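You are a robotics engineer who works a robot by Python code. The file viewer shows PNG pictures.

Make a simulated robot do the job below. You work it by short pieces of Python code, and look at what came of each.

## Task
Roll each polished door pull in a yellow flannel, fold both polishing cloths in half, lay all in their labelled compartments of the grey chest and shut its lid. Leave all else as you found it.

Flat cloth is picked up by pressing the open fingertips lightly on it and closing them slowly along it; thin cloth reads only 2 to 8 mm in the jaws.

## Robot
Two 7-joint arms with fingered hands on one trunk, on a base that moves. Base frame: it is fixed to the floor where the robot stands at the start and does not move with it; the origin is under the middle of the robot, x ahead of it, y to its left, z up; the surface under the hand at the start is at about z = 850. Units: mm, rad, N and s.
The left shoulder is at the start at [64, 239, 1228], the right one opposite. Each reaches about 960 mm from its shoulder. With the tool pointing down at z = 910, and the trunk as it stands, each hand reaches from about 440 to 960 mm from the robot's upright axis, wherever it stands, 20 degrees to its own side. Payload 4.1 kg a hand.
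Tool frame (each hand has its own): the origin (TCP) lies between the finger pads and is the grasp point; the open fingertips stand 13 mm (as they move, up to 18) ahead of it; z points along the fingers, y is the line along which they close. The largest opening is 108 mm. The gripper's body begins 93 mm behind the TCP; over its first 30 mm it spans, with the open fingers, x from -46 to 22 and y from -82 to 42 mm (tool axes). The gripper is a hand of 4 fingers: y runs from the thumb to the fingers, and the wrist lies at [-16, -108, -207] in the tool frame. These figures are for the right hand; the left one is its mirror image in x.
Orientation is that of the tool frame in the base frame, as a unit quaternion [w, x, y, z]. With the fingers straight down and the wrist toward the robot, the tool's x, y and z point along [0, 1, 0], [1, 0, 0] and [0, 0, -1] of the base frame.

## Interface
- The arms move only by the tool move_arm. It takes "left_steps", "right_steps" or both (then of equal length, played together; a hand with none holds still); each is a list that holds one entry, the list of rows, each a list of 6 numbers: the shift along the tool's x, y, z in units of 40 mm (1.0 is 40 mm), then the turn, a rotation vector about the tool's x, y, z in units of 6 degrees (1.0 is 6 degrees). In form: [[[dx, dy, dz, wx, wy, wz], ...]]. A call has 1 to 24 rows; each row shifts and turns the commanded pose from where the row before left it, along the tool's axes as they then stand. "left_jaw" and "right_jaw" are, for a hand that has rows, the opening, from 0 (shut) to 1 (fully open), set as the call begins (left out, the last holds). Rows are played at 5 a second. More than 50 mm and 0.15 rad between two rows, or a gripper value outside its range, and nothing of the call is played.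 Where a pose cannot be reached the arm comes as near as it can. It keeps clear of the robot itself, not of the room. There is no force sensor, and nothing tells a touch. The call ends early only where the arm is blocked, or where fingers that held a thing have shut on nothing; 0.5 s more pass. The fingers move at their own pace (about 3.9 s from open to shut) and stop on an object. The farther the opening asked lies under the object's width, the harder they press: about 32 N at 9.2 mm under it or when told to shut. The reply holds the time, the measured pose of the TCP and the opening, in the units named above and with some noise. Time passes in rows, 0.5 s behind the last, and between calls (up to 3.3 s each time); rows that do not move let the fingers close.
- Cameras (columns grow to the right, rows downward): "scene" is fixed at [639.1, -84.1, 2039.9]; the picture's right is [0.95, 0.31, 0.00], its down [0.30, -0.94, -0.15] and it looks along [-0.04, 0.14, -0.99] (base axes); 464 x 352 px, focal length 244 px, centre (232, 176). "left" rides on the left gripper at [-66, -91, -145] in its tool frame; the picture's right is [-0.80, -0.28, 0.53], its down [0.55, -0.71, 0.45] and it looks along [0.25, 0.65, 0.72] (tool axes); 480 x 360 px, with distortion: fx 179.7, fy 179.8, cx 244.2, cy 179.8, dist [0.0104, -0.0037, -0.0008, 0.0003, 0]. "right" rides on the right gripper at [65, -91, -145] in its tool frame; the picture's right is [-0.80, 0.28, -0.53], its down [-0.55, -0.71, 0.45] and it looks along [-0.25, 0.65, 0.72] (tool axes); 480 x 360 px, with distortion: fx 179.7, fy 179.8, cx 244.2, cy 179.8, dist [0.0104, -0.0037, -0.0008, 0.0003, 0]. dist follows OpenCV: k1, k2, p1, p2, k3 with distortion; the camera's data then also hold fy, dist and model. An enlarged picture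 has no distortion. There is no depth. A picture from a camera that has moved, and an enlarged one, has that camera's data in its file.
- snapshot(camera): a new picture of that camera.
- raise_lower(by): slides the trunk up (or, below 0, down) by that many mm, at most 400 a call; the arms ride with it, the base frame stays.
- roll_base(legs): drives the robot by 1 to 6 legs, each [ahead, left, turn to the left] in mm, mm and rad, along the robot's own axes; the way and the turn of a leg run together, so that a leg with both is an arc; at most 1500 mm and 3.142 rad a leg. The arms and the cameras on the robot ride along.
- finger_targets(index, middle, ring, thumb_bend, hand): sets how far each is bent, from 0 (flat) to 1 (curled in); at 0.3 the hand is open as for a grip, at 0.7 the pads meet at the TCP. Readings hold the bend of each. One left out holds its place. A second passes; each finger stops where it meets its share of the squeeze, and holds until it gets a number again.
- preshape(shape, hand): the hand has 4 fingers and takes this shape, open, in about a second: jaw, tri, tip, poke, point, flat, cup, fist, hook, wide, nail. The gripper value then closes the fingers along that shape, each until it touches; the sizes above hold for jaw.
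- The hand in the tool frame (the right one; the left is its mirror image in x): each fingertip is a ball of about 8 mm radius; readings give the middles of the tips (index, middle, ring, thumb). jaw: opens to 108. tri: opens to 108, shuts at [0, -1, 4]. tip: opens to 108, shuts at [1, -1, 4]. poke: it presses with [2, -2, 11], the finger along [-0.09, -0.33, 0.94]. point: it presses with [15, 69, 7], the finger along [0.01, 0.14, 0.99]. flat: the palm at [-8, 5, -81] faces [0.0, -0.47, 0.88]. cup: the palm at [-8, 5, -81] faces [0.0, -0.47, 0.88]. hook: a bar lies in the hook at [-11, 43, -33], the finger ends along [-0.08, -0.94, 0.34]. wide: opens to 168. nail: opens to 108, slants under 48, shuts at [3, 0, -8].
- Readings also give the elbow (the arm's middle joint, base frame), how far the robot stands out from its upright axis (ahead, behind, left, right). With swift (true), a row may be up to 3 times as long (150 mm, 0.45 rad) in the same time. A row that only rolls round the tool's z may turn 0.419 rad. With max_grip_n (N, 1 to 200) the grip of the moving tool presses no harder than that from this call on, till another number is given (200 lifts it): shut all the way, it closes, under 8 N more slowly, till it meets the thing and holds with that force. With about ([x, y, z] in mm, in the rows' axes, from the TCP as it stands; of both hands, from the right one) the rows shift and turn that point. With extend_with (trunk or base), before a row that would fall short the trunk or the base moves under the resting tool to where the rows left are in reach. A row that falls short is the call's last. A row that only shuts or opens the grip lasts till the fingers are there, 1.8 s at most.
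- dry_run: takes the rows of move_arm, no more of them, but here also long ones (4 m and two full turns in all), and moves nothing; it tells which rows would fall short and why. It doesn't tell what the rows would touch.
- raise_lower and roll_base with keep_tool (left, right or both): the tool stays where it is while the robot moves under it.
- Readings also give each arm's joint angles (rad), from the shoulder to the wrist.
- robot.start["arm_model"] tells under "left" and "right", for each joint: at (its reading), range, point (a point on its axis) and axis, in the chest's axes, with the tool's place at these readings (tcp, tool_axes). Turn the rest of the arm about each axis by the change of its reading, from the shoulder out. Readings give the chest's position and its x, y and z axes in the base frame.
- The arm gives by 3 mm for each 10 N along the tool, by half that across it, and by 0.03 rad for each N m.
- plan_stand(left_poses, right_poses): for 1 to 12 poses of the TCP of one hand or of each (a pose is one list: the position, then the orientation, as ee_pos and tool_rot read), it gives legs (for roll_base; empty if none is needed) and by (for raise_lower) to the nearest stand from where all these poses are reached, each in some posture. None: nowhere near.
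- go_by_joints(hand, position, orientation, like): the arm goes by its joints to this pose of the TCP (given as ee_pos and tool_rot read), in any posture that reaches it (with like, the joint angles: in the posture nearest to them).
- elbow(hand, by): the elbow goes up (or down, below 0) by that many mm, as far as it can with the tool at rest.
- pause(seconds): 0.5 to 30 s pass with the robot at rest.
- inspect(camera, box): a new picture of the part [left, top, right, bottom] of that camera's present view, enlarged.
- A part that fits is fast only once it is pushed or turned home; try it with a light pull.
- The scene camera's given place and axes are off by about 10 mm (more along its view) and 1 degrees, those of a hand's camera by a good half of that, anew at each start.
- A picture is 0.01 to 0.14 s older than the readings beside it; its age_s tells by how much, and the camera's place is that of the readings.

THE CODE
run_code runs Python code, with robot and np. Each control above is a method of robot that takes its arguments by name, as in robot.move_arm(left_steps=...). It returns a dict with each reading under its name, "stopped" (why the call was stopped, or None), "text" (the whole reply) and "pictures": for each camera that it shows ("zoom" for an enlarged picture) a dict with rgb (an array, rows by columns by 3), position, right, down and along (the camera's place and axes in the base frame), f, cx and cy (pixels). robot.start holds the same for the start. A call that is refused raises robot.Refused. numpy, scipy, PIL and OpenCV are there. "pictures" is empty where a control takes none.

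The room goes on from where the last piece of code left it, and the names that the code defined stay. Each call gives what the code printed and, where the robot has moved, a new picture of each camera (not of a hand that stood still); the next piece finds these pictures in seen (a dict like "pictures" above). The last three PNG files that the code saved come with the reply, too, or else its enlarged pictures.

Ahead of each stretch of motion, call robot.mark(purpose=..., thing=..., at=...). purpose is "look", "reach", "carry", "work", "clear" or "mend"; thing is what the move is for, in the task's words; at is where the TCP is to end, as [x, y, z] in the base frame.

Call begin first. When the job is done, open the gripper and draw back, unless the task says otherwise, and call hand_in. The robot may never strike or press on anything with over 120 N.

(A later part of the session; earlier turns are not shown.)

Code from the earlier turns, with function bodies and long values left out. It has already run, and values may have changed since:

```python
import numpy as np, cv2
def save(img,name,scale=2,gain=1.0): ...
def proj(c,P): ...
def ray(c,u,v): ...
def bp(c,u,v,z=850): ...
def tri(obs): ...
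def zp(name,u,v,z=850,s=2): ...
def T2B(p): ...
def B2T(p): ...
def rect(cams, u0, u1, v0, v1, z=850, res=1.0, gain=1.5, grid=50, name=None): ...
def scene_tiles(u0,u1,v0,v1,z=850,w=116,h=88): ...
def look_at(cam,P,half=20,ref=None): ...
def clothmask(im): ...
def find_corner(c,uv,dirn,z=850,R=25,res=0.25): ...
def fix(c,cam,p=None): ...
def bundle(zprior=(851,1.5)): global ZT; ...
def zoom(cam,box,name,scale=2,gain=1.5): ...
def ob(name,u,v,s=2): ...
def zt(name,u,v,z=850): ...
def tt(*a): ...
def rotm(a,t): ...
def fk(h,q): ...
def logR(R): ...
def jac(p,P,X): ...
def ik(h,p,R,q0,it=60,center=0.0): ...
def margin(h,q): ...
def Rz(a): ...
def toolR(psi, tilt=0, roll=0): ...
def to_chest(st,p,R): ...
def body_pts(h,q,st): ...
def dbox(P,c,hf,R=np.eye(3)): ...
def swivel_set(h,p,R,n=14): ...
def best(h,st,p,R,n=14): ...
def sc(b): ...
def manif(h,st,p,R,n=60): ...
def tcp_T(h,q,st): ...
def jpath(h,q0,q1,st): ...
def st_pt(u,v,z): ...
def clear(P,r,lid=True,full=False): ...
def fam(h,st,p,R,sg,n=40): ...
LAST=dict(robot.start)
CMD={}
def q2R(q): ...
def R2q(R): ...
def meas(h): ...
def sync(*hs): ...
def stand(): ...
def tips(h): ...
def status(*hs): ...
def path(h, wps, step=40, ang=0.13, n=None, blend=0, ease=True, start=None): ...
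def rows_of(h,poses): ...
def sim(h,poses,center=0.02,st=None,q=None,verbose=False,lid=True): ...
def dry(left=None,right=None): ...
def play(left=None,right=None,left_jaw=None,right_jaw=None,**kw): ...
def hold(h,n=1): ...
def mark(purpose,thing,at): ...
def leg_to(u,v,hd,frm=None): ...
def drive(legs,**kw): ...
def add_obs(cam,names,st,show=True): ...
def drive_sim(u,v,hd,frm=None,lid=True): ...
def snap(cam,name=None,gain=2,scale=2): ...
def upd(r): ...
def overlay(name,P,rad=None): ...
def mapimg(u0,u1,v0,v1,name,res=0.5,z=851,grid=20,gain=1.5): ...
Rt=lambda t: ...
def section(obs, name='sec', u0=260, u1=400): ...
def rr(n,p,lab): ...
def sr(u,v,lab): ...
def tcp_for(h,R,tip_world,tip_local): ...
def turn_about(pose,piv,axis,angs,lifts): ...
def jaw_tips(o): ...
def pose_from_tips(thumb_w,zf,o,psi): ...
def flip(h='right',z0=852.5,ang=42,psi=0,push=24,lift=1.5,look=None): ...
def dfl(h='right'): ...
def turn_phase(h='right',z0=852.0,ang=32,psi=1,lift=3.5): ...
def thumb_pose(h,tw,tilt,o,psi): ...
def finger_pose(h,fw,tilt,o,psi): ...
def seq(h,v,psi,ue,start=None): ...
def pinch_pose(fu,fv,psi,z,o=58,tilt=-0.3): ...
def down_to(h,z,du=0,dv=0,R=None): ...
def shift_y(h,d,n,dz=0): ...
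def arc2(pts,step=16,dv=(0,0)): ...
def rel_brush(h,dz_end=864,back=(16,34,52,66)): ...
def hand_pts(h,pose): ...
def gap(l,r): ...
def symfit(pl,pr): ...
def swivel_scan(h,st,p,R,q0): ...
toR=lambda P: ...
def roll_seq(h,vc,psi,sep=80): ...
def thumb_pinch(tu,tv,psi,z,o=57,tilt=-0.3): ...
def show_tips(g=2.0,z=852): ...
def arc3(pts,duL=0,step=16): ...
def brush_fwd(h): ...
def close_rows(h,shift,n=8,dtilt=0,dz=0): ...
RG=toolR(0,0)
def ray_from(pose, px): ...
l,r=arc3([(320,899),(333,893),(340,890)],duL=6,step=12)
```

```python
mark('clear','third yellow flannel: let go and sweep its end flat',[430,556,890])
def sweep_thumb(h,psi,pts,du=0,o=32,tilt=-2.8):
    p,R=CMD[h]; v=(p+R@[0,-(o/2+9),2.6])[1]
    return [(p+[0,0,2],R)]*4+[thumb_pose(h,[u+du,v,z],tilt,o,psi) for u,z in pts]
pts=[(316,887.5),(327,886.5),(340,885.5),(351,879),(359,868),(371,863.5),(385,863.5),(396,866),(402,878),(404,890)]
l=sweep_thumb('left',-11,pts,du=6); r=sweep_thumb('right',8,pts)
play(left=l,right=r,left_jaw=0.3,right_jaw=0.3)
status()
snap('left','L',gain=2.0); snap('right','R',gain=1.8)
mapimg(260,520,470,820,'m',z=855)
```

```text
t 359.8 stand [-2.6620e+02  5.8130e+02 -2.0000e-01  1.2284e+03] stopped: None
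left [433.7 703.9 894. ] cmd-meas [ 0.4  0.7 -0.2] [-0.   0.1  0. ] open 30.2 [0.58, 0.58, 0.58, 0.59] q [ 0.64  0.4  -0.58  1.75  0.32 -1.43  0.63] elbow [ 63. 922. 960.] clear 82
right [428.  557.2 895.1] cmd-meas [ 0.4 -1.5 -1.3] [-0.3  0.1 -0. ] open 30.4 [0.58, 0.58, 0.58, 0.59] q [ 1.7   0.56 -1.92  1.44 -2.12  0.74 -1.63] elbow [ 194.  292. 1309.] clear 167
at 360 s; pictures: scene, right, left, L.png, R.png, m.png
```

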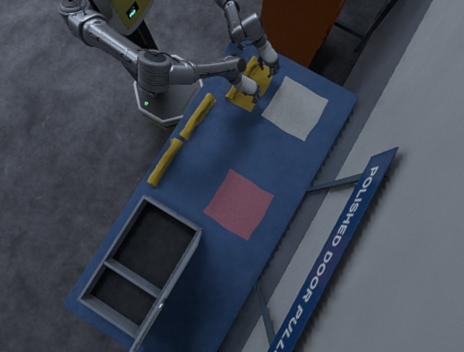

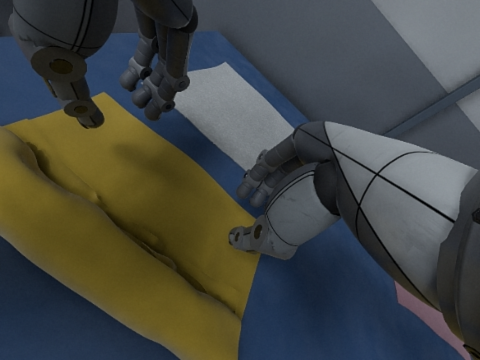

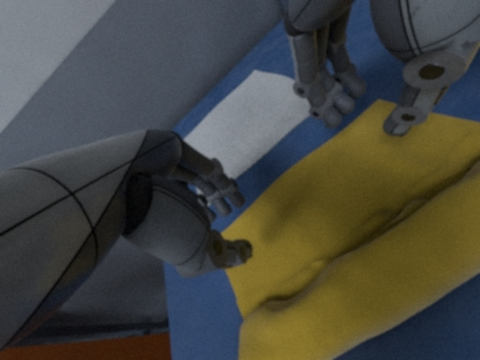

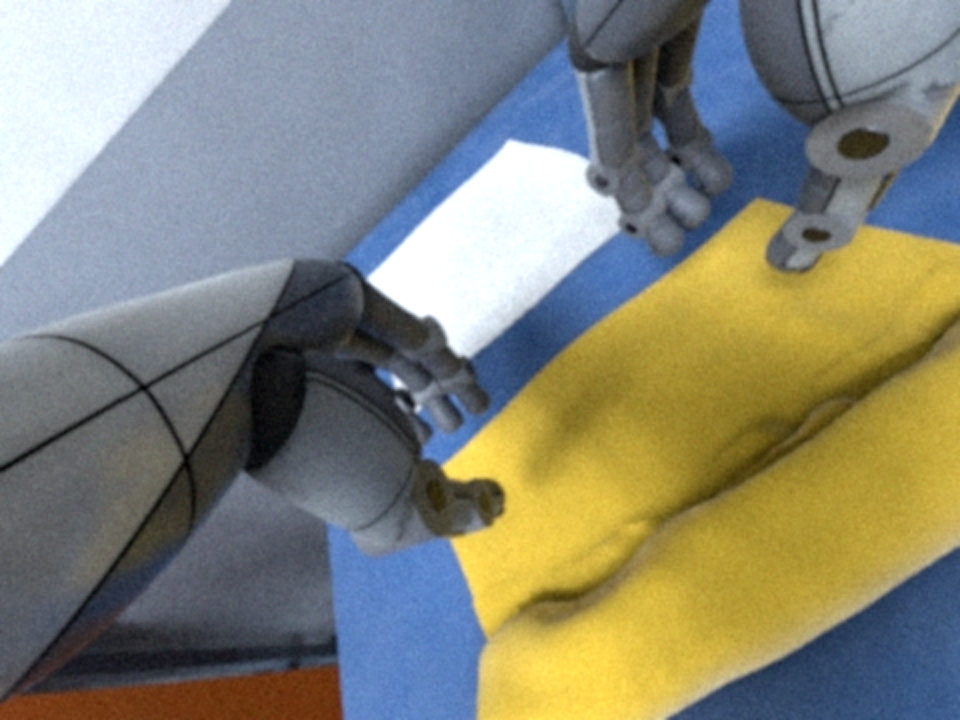

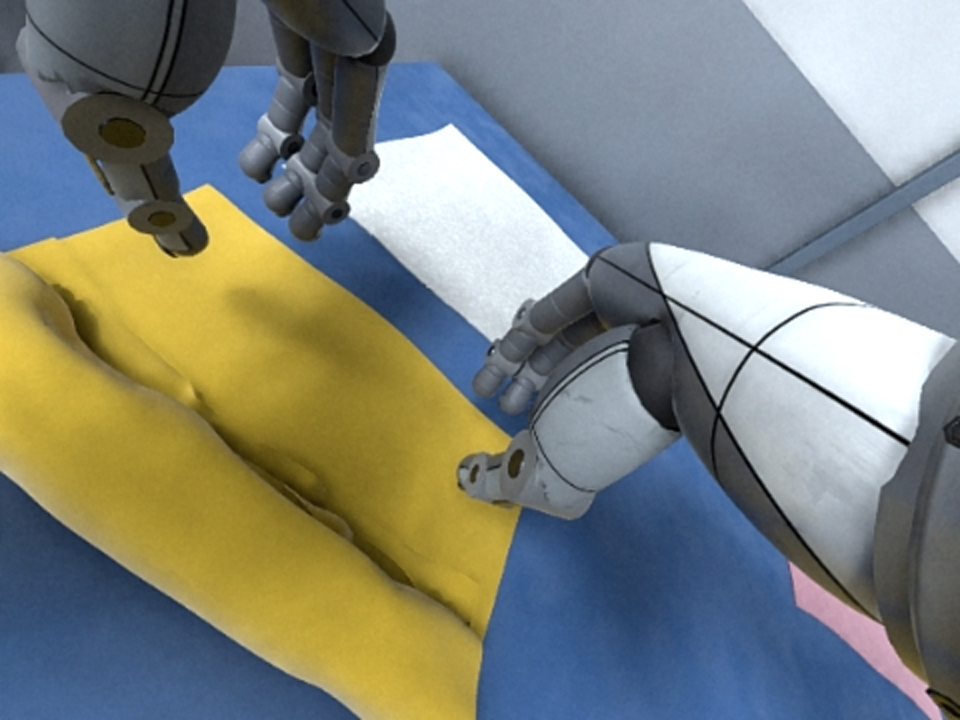

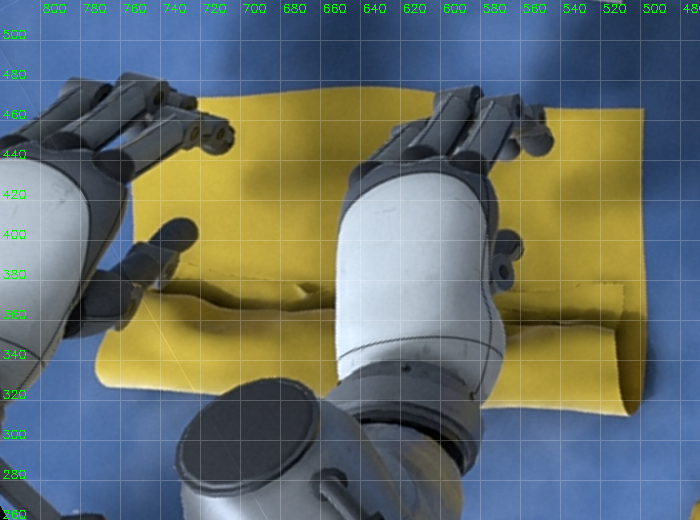

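```python
for px in [(208,184),(270,235),(380,316),(450,385),(505,432)]: print('far edge',zt('R',*px,851))
PL=pinch_pose(464,701,-10,880,o=56); PR=pinch_pose(462,553,7,880,o=56)
mark('reach','far edge of the third yellow flannel',np.r_[PR[0][:2],859])
l=path('left',[PL],n=4); r=path('right',[PR],n=4); print(gap(l,r))
play(left=l,right=r,left_jaw=0.535,right_jaw=0.53)
status()
show_tips(1.8)
```

```text
far edge [471.7 762.4 851. ]
far edge [471.1 720.1 851. ]
far edge [475.9 642.3 851. ]
far edge [467.7 579.8 851. ]
far edge [465.8 531.2 851. ]
[10. 11. 13. 13.]
t 361.1 stand [-2.6600e+02  5.8120e+02 -2.0000e-01  1.2284e+03] stopped: None
left [427.4 706.6 879.7] cmd-meas [0.6 0.8 0.3] [-0.1 -0.1  0.2] open 56.5 [0.49, 0.49, 0.49, 0.5] q [ 0.64  0.39 -0.58  1.74  0.33 -1.45  0.63] elbow [ 60. 921. 958.] clear 78
right [424.8 549.9 880.7] cmd-meas [ 1.  -1.4 -0.7] [-0.2  0.2  0. ] open 56.1 [0.49, 0.49, 0.49, 0.48] q [ 1.68  0.56 -1.93  1.41 -2.06  0.73 -1.68] elbow [ 195.  291. 1301.] clear 157
[[461.5, 691.3], [465.4, 709.2], [469.2, 727.1], [392.3, 716.9], [459.5, 563.3], [462.3, 544.1], [465.0, 527.4], [389.6, 542.9]]
at 361 s; pictures: scene, right, left, L.png, R.png
```

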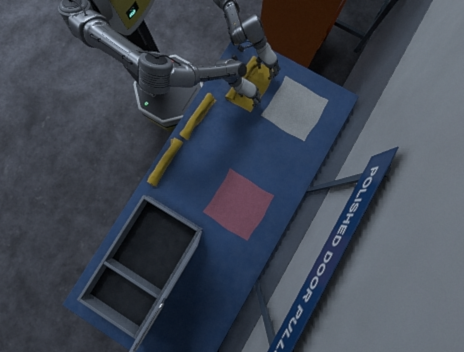

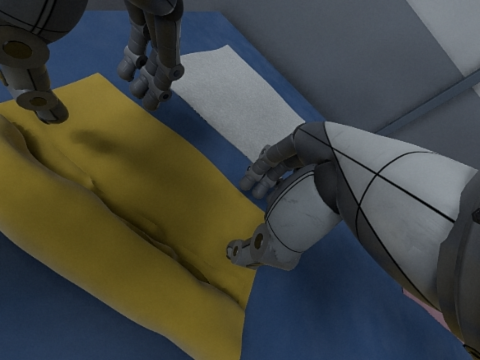

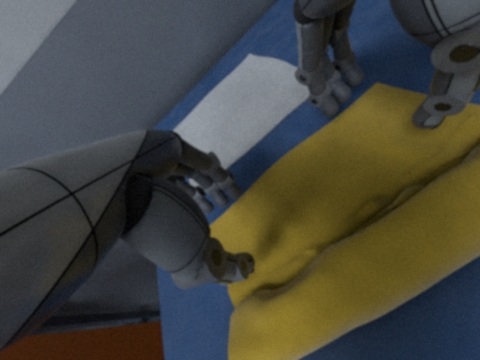

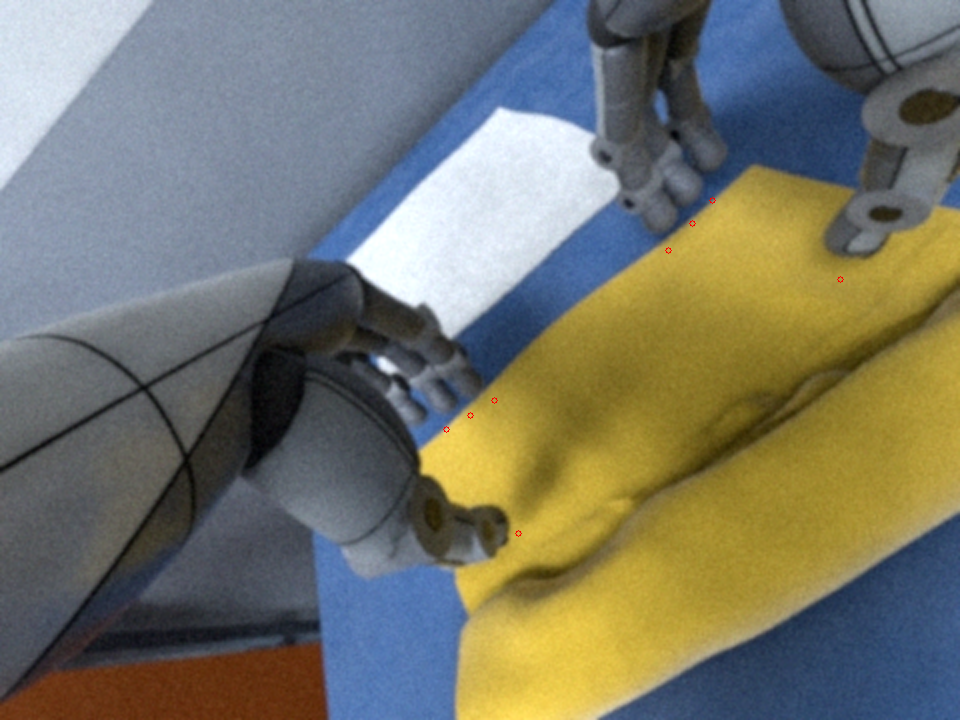

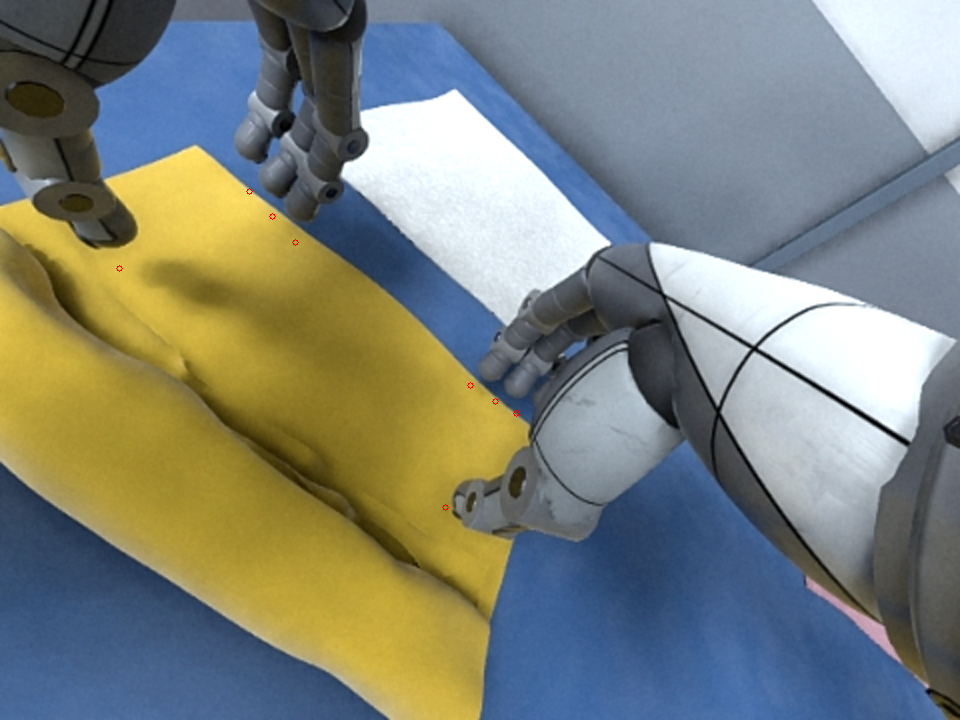

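```python
play(left=down_to('left',859,du=0,dv=3),right=down_to('right',859,du=-1,dv=2))
print(dfl('left'),dfl('right'))
for h in('left','right'): print(h,tips(h).round(1).tolist())
if max(dfl('left')[2],dfl('right')[2])<5.5:
    mark('work','third yellow flannel: pinch its far edge',CMD['right'][0]+[-9,0,0])
    play(left=close_rows('left',-9),right=close_rows('right',-9),left_jaw=0.14,right_jaw=0.14,max_grip_n=7.5)
    print(LAST['left_opening'],LAST['right_opening'],dfl('left'),dfl('right'))
snap('left','L',gain=2.0); snap('right','R',gain=2.0)
```

```text
[-0.8 -0.5  3.3] [-0.4  1.4  3.9]
left [[461.3, 694.5, 858.1], [465.2, 712.4, 859.2], [469.0, 730.3, 862.0], [391.8, 718.6, 859.4]]
right [[459.2, 565.4, 859.6], [461.9, 546.2, 859.2], [464.6, 529.5, 861.3], [389.2, 545.0, 860.4]]
12.0 11.1 [-0.2 -1.3  3. ] [0.3 2.3 3.6]
at 364 s; pictures: scene, right, left, L.png, R.png
```

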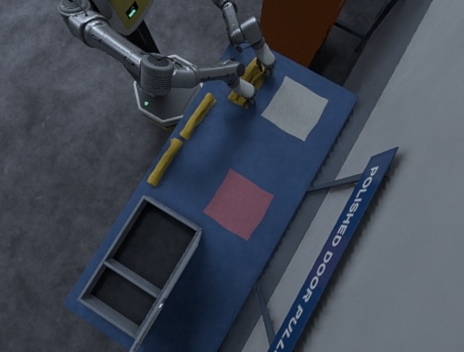

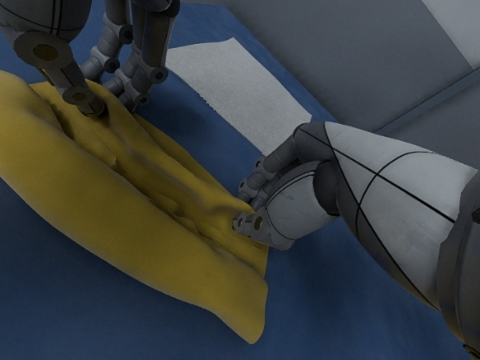

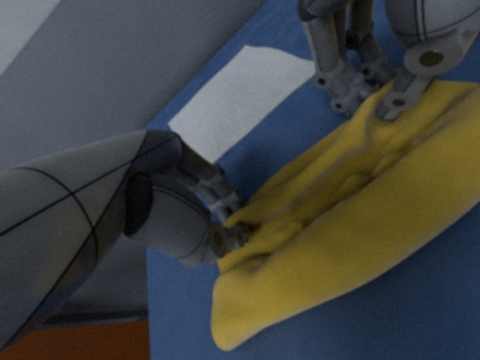

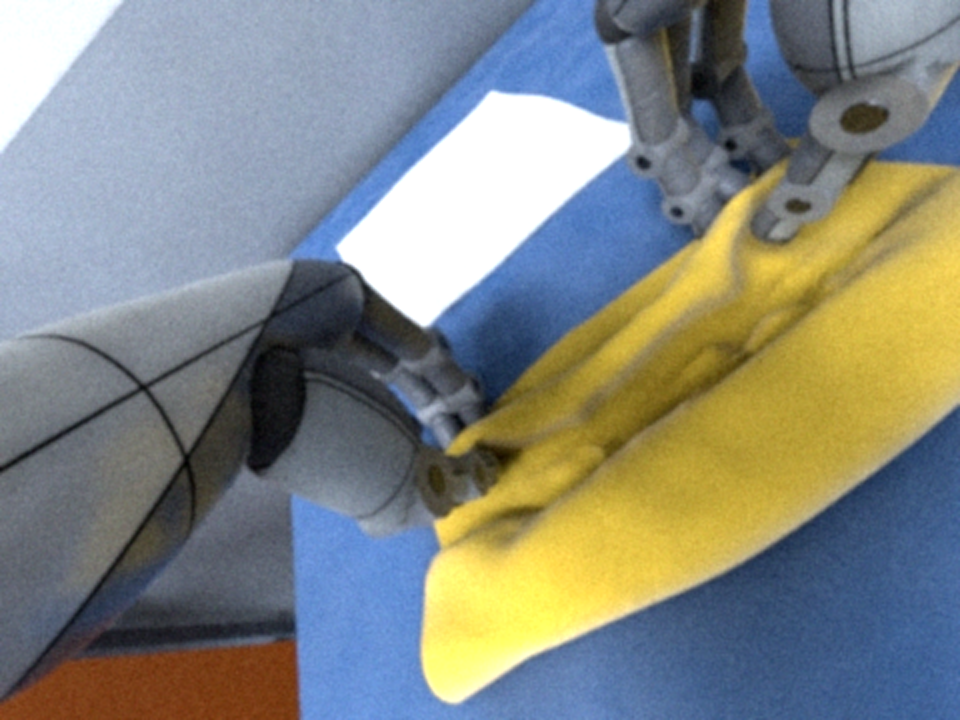

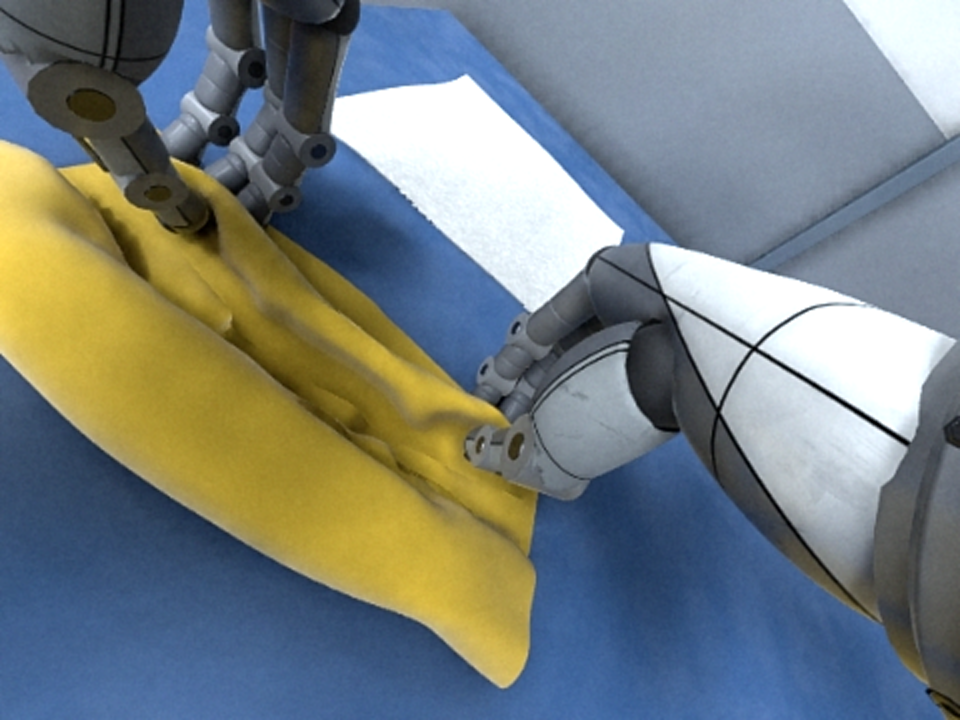

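```python
play(left=hold('left',2),right=hold('right',2),left_jaw=0,right_jaw=0,max_grip_n=8)
print(LAST['left_opening'],LAST['right_opening'],meas('left')[0].round(1),meas('right')[0].round(1))
mapimg(280,480,470,820,'m',z=868)
snap('right','R',gain=1.6)
for px in [(100,450),(250,547),(400,612)]: print('rear',zt('R',*px,858))
for px in [(150,285),(250,360),(400,475)]: print('front top',zt('R',*px,876))
```

```text
5.0 8.0 [418.9 710.8 862. ] [415.9 551.9 862.1]
rear [327.3 656.2 858. ]
rear [326.3 605.7 858. ]
rear [332.6 551.7 858. ]
front top [367.8 681.9 876. ]
front top [366.8 644.9 876. ]
front top [364.4 580.9 876. ]
at 365 s; pictures: scene, left, m.png, R.png
```

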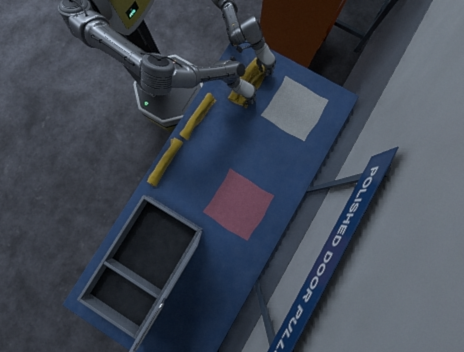

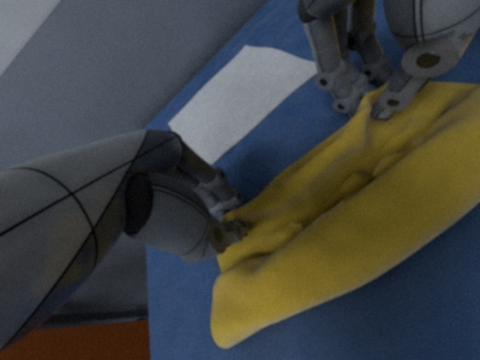

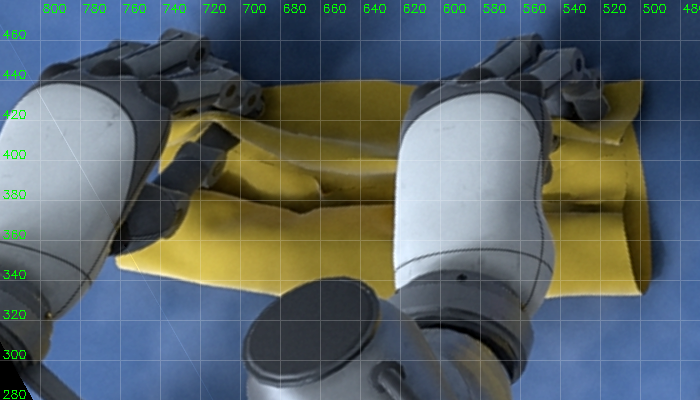

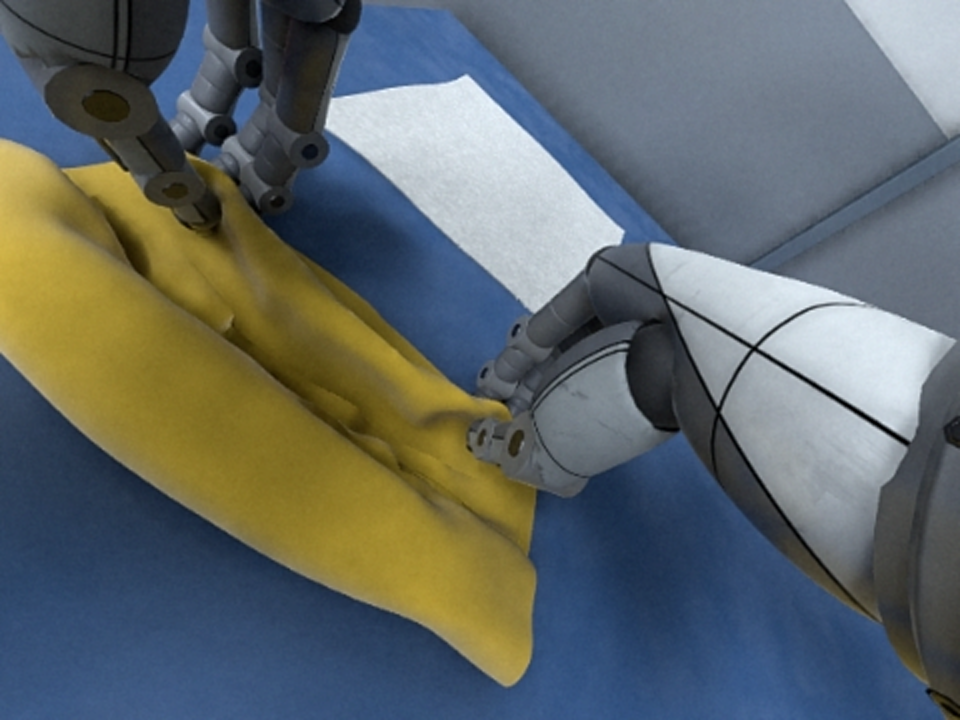

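```python
mark('work','third yellow flannel: fold its far part over the pull',[322,552,890])
l,r=arc3([(410,875),(398,893),(380,904),(360,906),(340,900),(322,890)],duL=3,step=13)
play(left=l,right=r)
print(LAST['left_opening'],LAST['right_opening'],dfl('left'),dfl('right'))
snap('left','L',gain=2.0); snap('right','R',gain=1.8)
mapimg(260,420,470,820,'m',z=880)
```

```text
4.4 0.8 [-0.3  0.   0.1] [0.1 1.7 0.8]
at 368 s; pictures: scene, right, left, L.png, R.png, m.png
```

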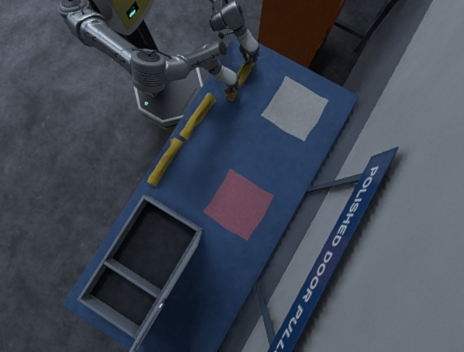

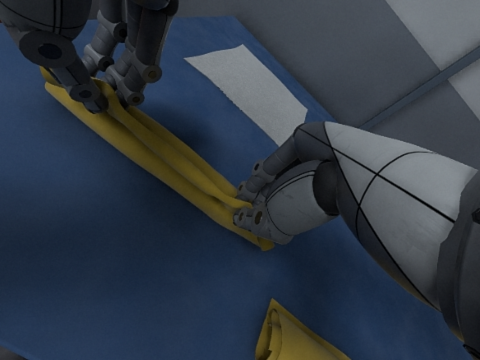

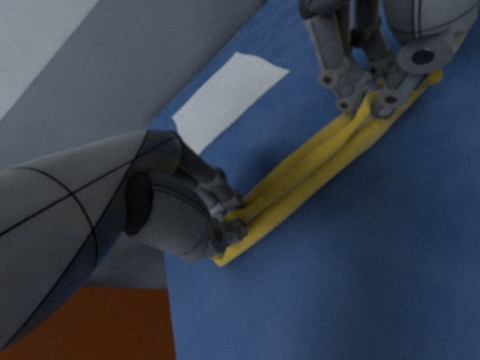

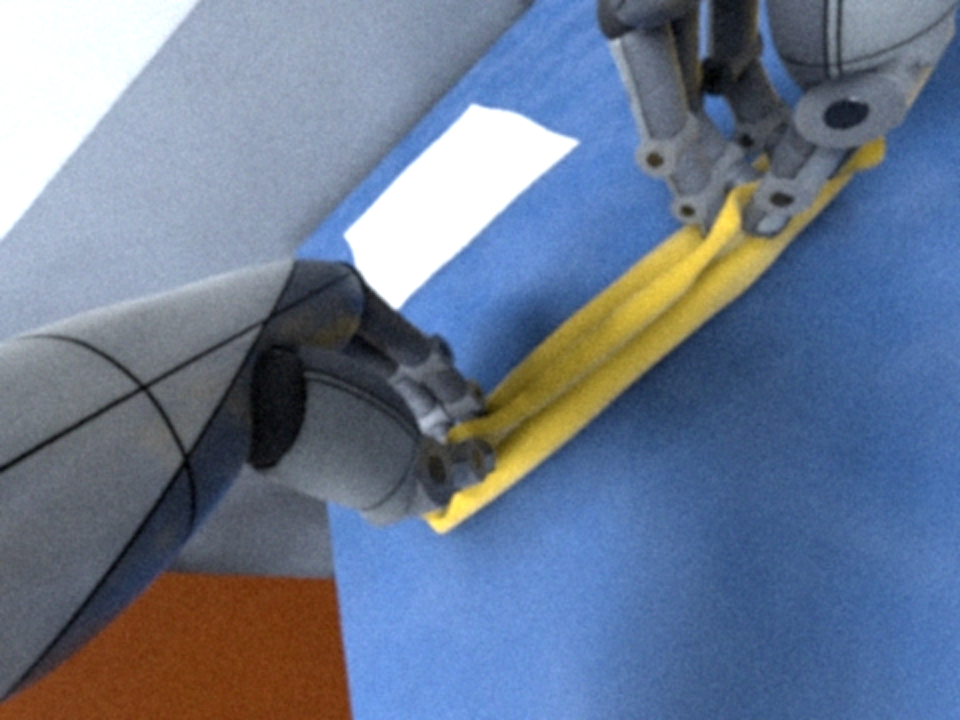

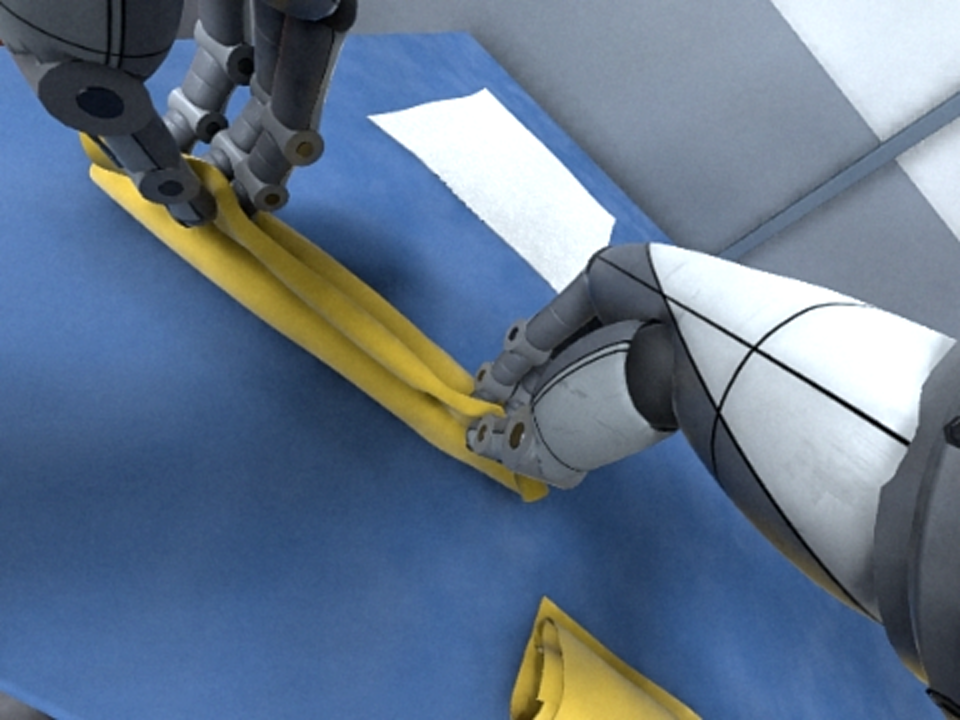

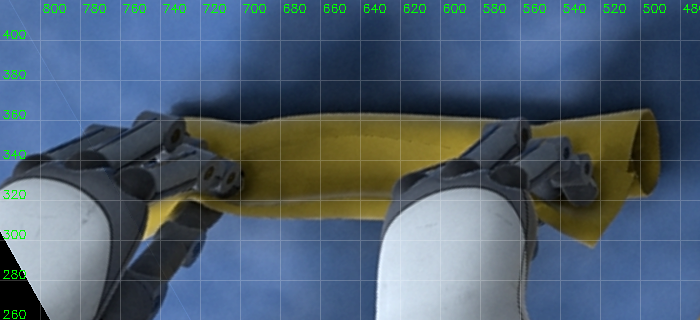

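```python
mark('clear','third yellow flannel: let go and sweep its end flat',[240,552,900])
def sweep_fingers(h,psi,pts,du=0,o=32,tilt=-0.3):
    p,R=CMD[h]; v=(p+R@[0,o/2+8.5,4.2])[1]
    return [(p+[0,0,1],R),(p+[0,0,3],R),(p+[3,0,7],R),(p+[8,0,9],R)]+[finger_pose(h,[u+du,v,z],tilt,o,psi) for u,z in pts]
pts=[(363,893),(362,887),(350,888),(337,888),(324,885),(313,875),(303,866),(291,863),(277,863),(268,868),(265,882),(265,896)]
l=sweep_fingers('left',-10,pts,du=3); r=sweep_fingers('right',7,pts)
play(left=l,right=r,left_jaw=0.3,right_jaw=0.3)
status()
snap('left','L',gain=2.0); snap('right','R',gain=1.7)
mapimg(220,420,470,820,'m',z=865)
```

```text
t 371.8 stand [-2.6770e+02  5.8140e+02 -2.0000e-01  1.2278e+03] stopped: None
left [243.7 711.7 900.1] cmd-meas [ 0.2  0.2 -0. ] [0.  0.1 0.1] open 30.4 [0.58, 0.58, 0.58, 0.59] q [ 0.35  0.44 -0.66  2.34  0.17 -1.77  0.76] elbow [-38. 956. 905.] clear 131
right [240.  550.9 901.4] cmd-meas [ 0.7 -1.4 -1.3] [-0.1  0.2  0. ] open 31.5 [0.58, 0.58, 0.58, 0.58] q [ 1.74  0.61 -1.88  2.06 -2.34  1.14 -1.14] elbow [ 187.  279. 1331.] clear 177
at 372 s; pictures: scene, right, left, L.png, R.png, m.png
```

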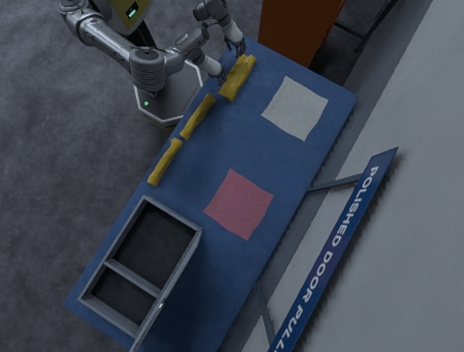

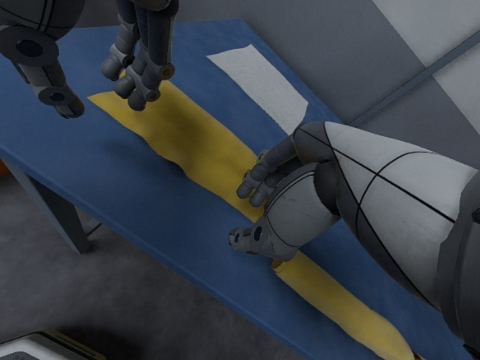

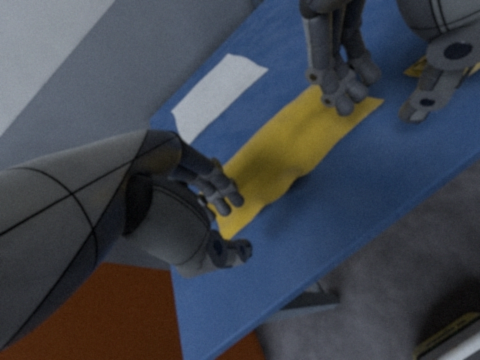

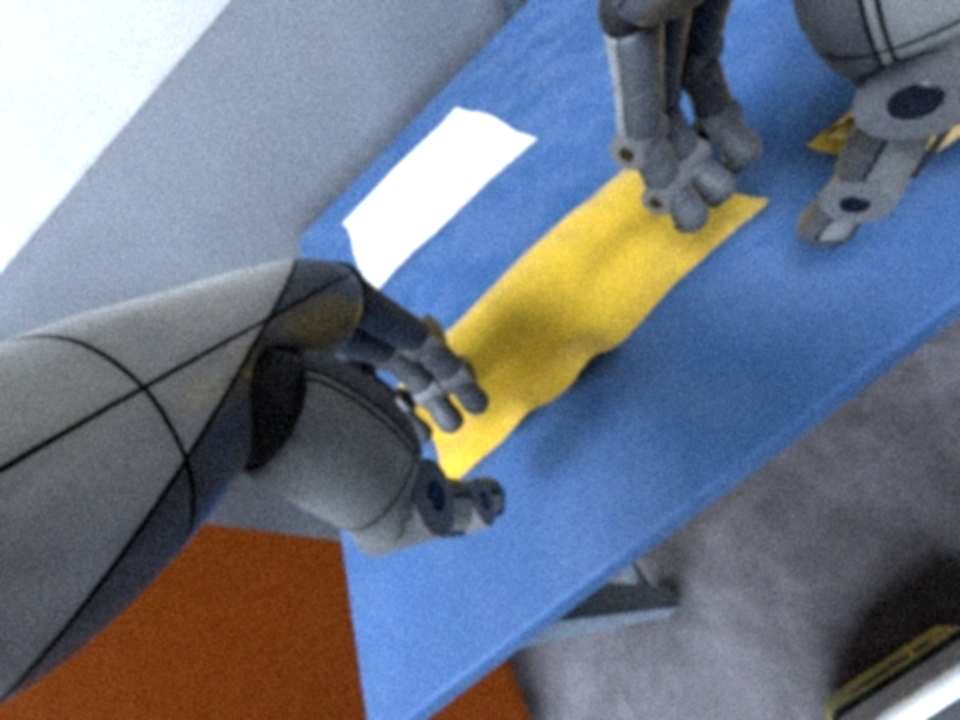

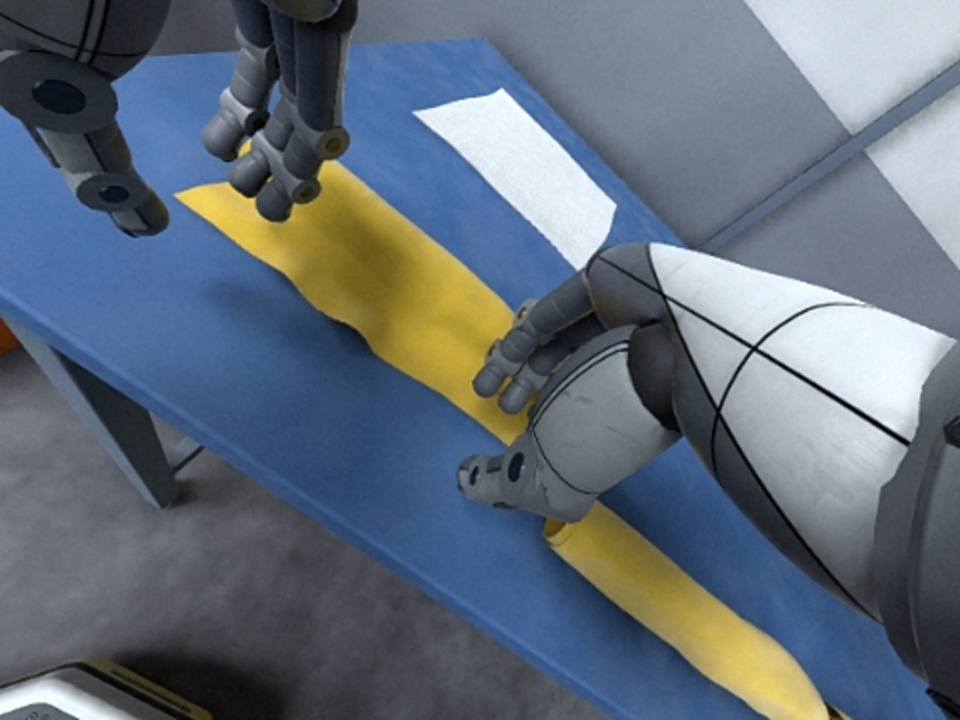

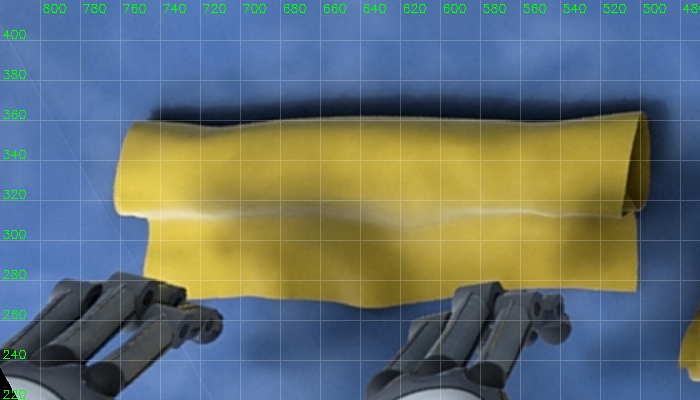

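```python
G=np.array([337,632,870.])
r=path('right',[(np.array([280,575,914.]),None),(G+[0,0,40],RG),(G,RG)],step=22,blend=0.6)
l=path('left',[(np.array([320,795,935.]),toolR(-26,0)),(np.array([425,850,935.]),toolR(-42,0))],step=34,blend=0.6)
print(gap(l,r),len(l),len(r)); q=sim('left',l,center=0); sim('right',r,center=0)
P_,r_=body_pts('left',q,stand()); print((P_[:,1]+r_).max())
mark('reach','third roll (pull in yellow flannel)',G)
play(left=l,right=r,right_jaw=0.58)
status()
snap('left','L',gain=1.8)
```

```text
[ 28.  49.  69.  84.  93. 102. 122. 143. 146.] 8 9
left sim rows 8 err 0.0 min clear 130.0 min margin 0.2 q end [ 0.64  0.72 -0.35  1.72  1.04 -1.36 -0.12]
right sim rows 9 err 0.0 min clear 142.0 min margin 0.5 q end [ 1.69  0.37 -1.85  1.54 -2.15  1.04 -1.32]
1112.4078233132896
t 374.4 stand [-2.6630e+02  5.8280e+02 -2.0000e-01  1.2278e+03] stopped: None
left [424.9 849.8 935.3] cmd-meas [ 0.1  0.2 -0.3] [ 0.   0.2 -0.1] open 30.4 [0.58, 0.58, 0.58, 0.59] q [ 0.64  0.72 -0.34  1.74  1.03 -1.38 -0.1 ] elbow [  47. 1038. 1021.] clear 193
right [336.8 634.2 871.2] cmd-meas [ 0.2 -2.2 -1.2] [-0.1 -0.2  0. ] open 60.3 [0.47, 0.47, 0.47, 0.47] q [ 1.69  0.39 -1.84  1.56 -2.16  1.05 -1.32] elbow [ 201.  356. 1288.] clear 147
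at 374 s; pictures: scene, right, left, L.png
```

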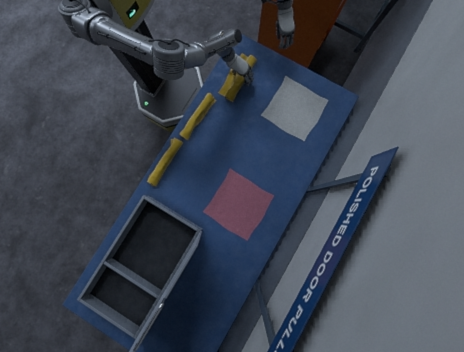

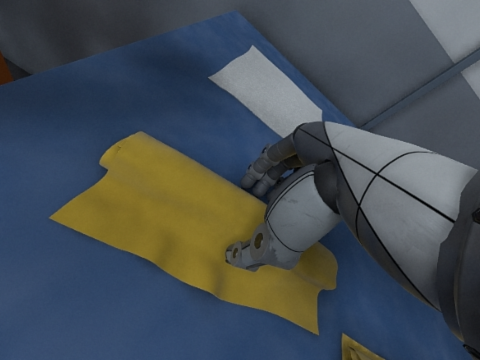

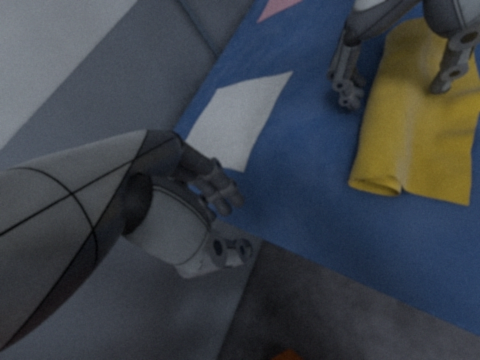

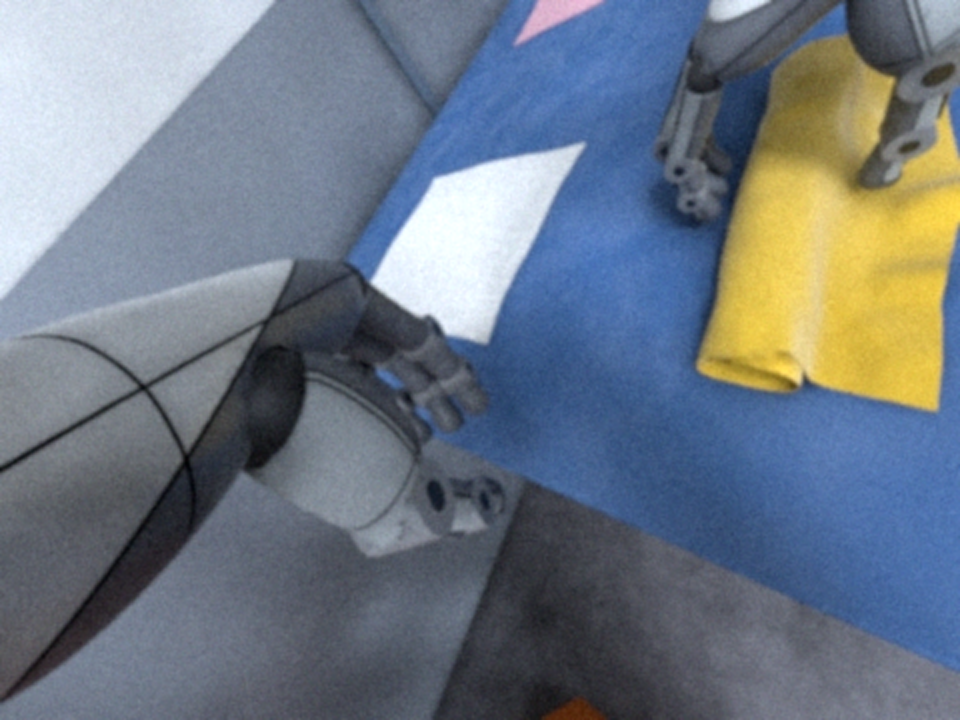

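```python
print('shelf foot',zt('L',580,700,0))
mark('work','third roll: tuck the tail under',[322,632,898])
play(right=shift_y('right',1,9,dz=-1),right_jaw=0.15,max_grip_n=20)
print(LAST['right_opening'],dfl('right'),tips('right').round(1).tolist())
if 17<LAST['right_opening']<26:
    r=path('right',[(np.array([342,632,888.]),None),(np.array([356,632,910.]),toolR(0,-12)),(np.array([370,632,920.]),toolR(0,-26)),(np.array([366,632,914.]),toolR(0,-33)),(np.array([346,632,904.]),toolR(0,-34)),(np.array([322,632,898.]),toolR(0,-31))],step=12,ang=0.09,blend=0.4)
    sim('right',r,center=0); play(right=r)
print(LAST['right_opening'],dfl('right'))
snap('right','R',gain=1.6)
zoom('left',[300,20,480,200],'Lz')
```

```text
shelf foot [ 581.  1238.5    0. ]
18.9 [-0.6  2.2  2.4] [[355.6, 643.2, 866.6], [355.5, 624.7, 866.5], [354.2, 607.1, 870.3], [314.2, 632.9, 867.6]]
right sim rows 13 err 0.001 min clear 102.0 min margin 0.13 q end [ 1.71  0.23 -1.95  1.84 -2.69  1.58 -0.81]
18.3 [0.1 1.5 1.3]
at 381 s; pictures: scene, right, R.png, Lz.png
```

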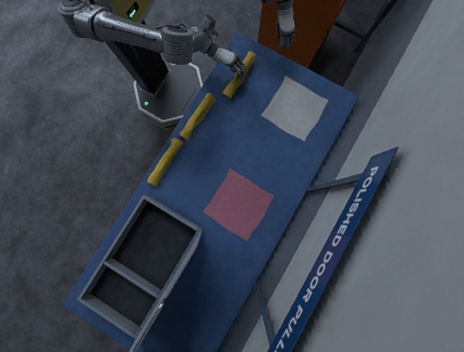

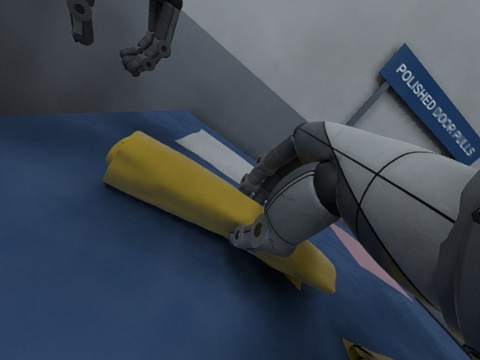

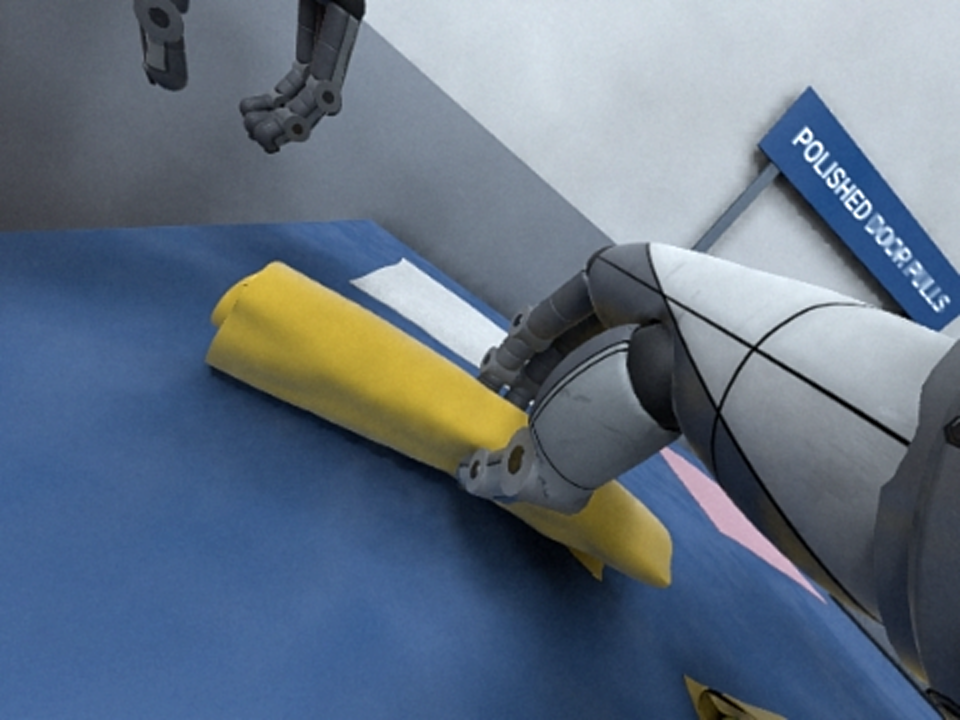

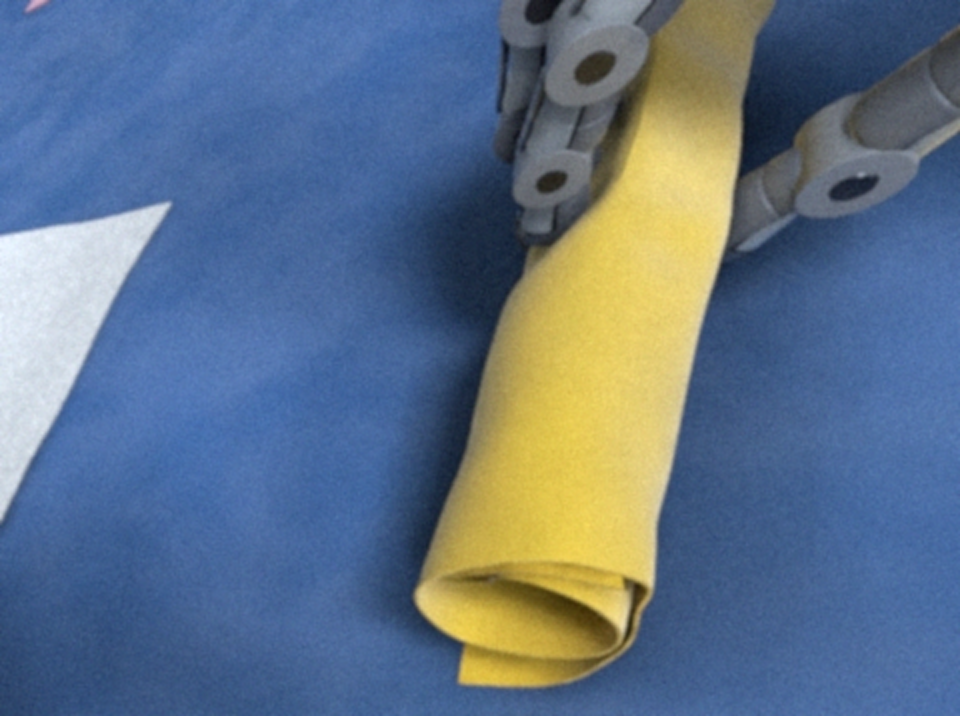

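```python
mark('work','third roll: set it on its tail',[278,632,872])
r=path('right',[(np.array([303,632,892.]),toolR(0,-29)),(np.array([289,632,883.]),toolR(0,-18)),(np.array([281,632,875.]),toolR(0,-5)),(np.array([278,632,871.5]),toolR(0,0))],step=10,ang=0.1,blend=0.4)
play(right=r)
print(LAST['right_opening'],dfl('right'))
mark('clear','third roll',[290,600,935])
p=CMD['right'][0]
r=hold('right',4)+path('right',[(p+[0,0,28],None),(np.array([300,590,935.]),toolR(5,-0.3))],step=30,blend=0.4)
play(right=r,right_jaw=0.54)
status()
snap('right','R',gain=1.6)
mapimg(200,800,470,820,'m',z=851,res=0.6)
```

```text
18.3 [-0.4  2.1  2.8]
t 386.2 stand [-2.6640e+02  5.8260e+02 -2.0000e-01  1.2269e+03] stopped: None
left [424.9 850.2 935.1] cmd-meas [ 0.1 -0.2 -0.1] [ 0.   0.2 -0.1] open 30.4 [0.58, 0.58, 0.58, 0.59] q [ 0.64  0.72 -0.34  1.74  1.03 -1.38 -0.1 ] elbow [  47. 1038. 1021.] clear 193
right [300.1 591.9 936.5] cmd-meas [-0.1 -1.9 -1.5] [-0.1  0.1 -0. ] open 58.6 [0.48, 0.48, 0.49, 0.49] q [ 1.8   0.57 -1.83  1.84 -2.15  1.06 -1.32] elbow [ 188.  300. 1348.] clear 212
at 386 s; pictures: scene, right, R.png, m.png
```

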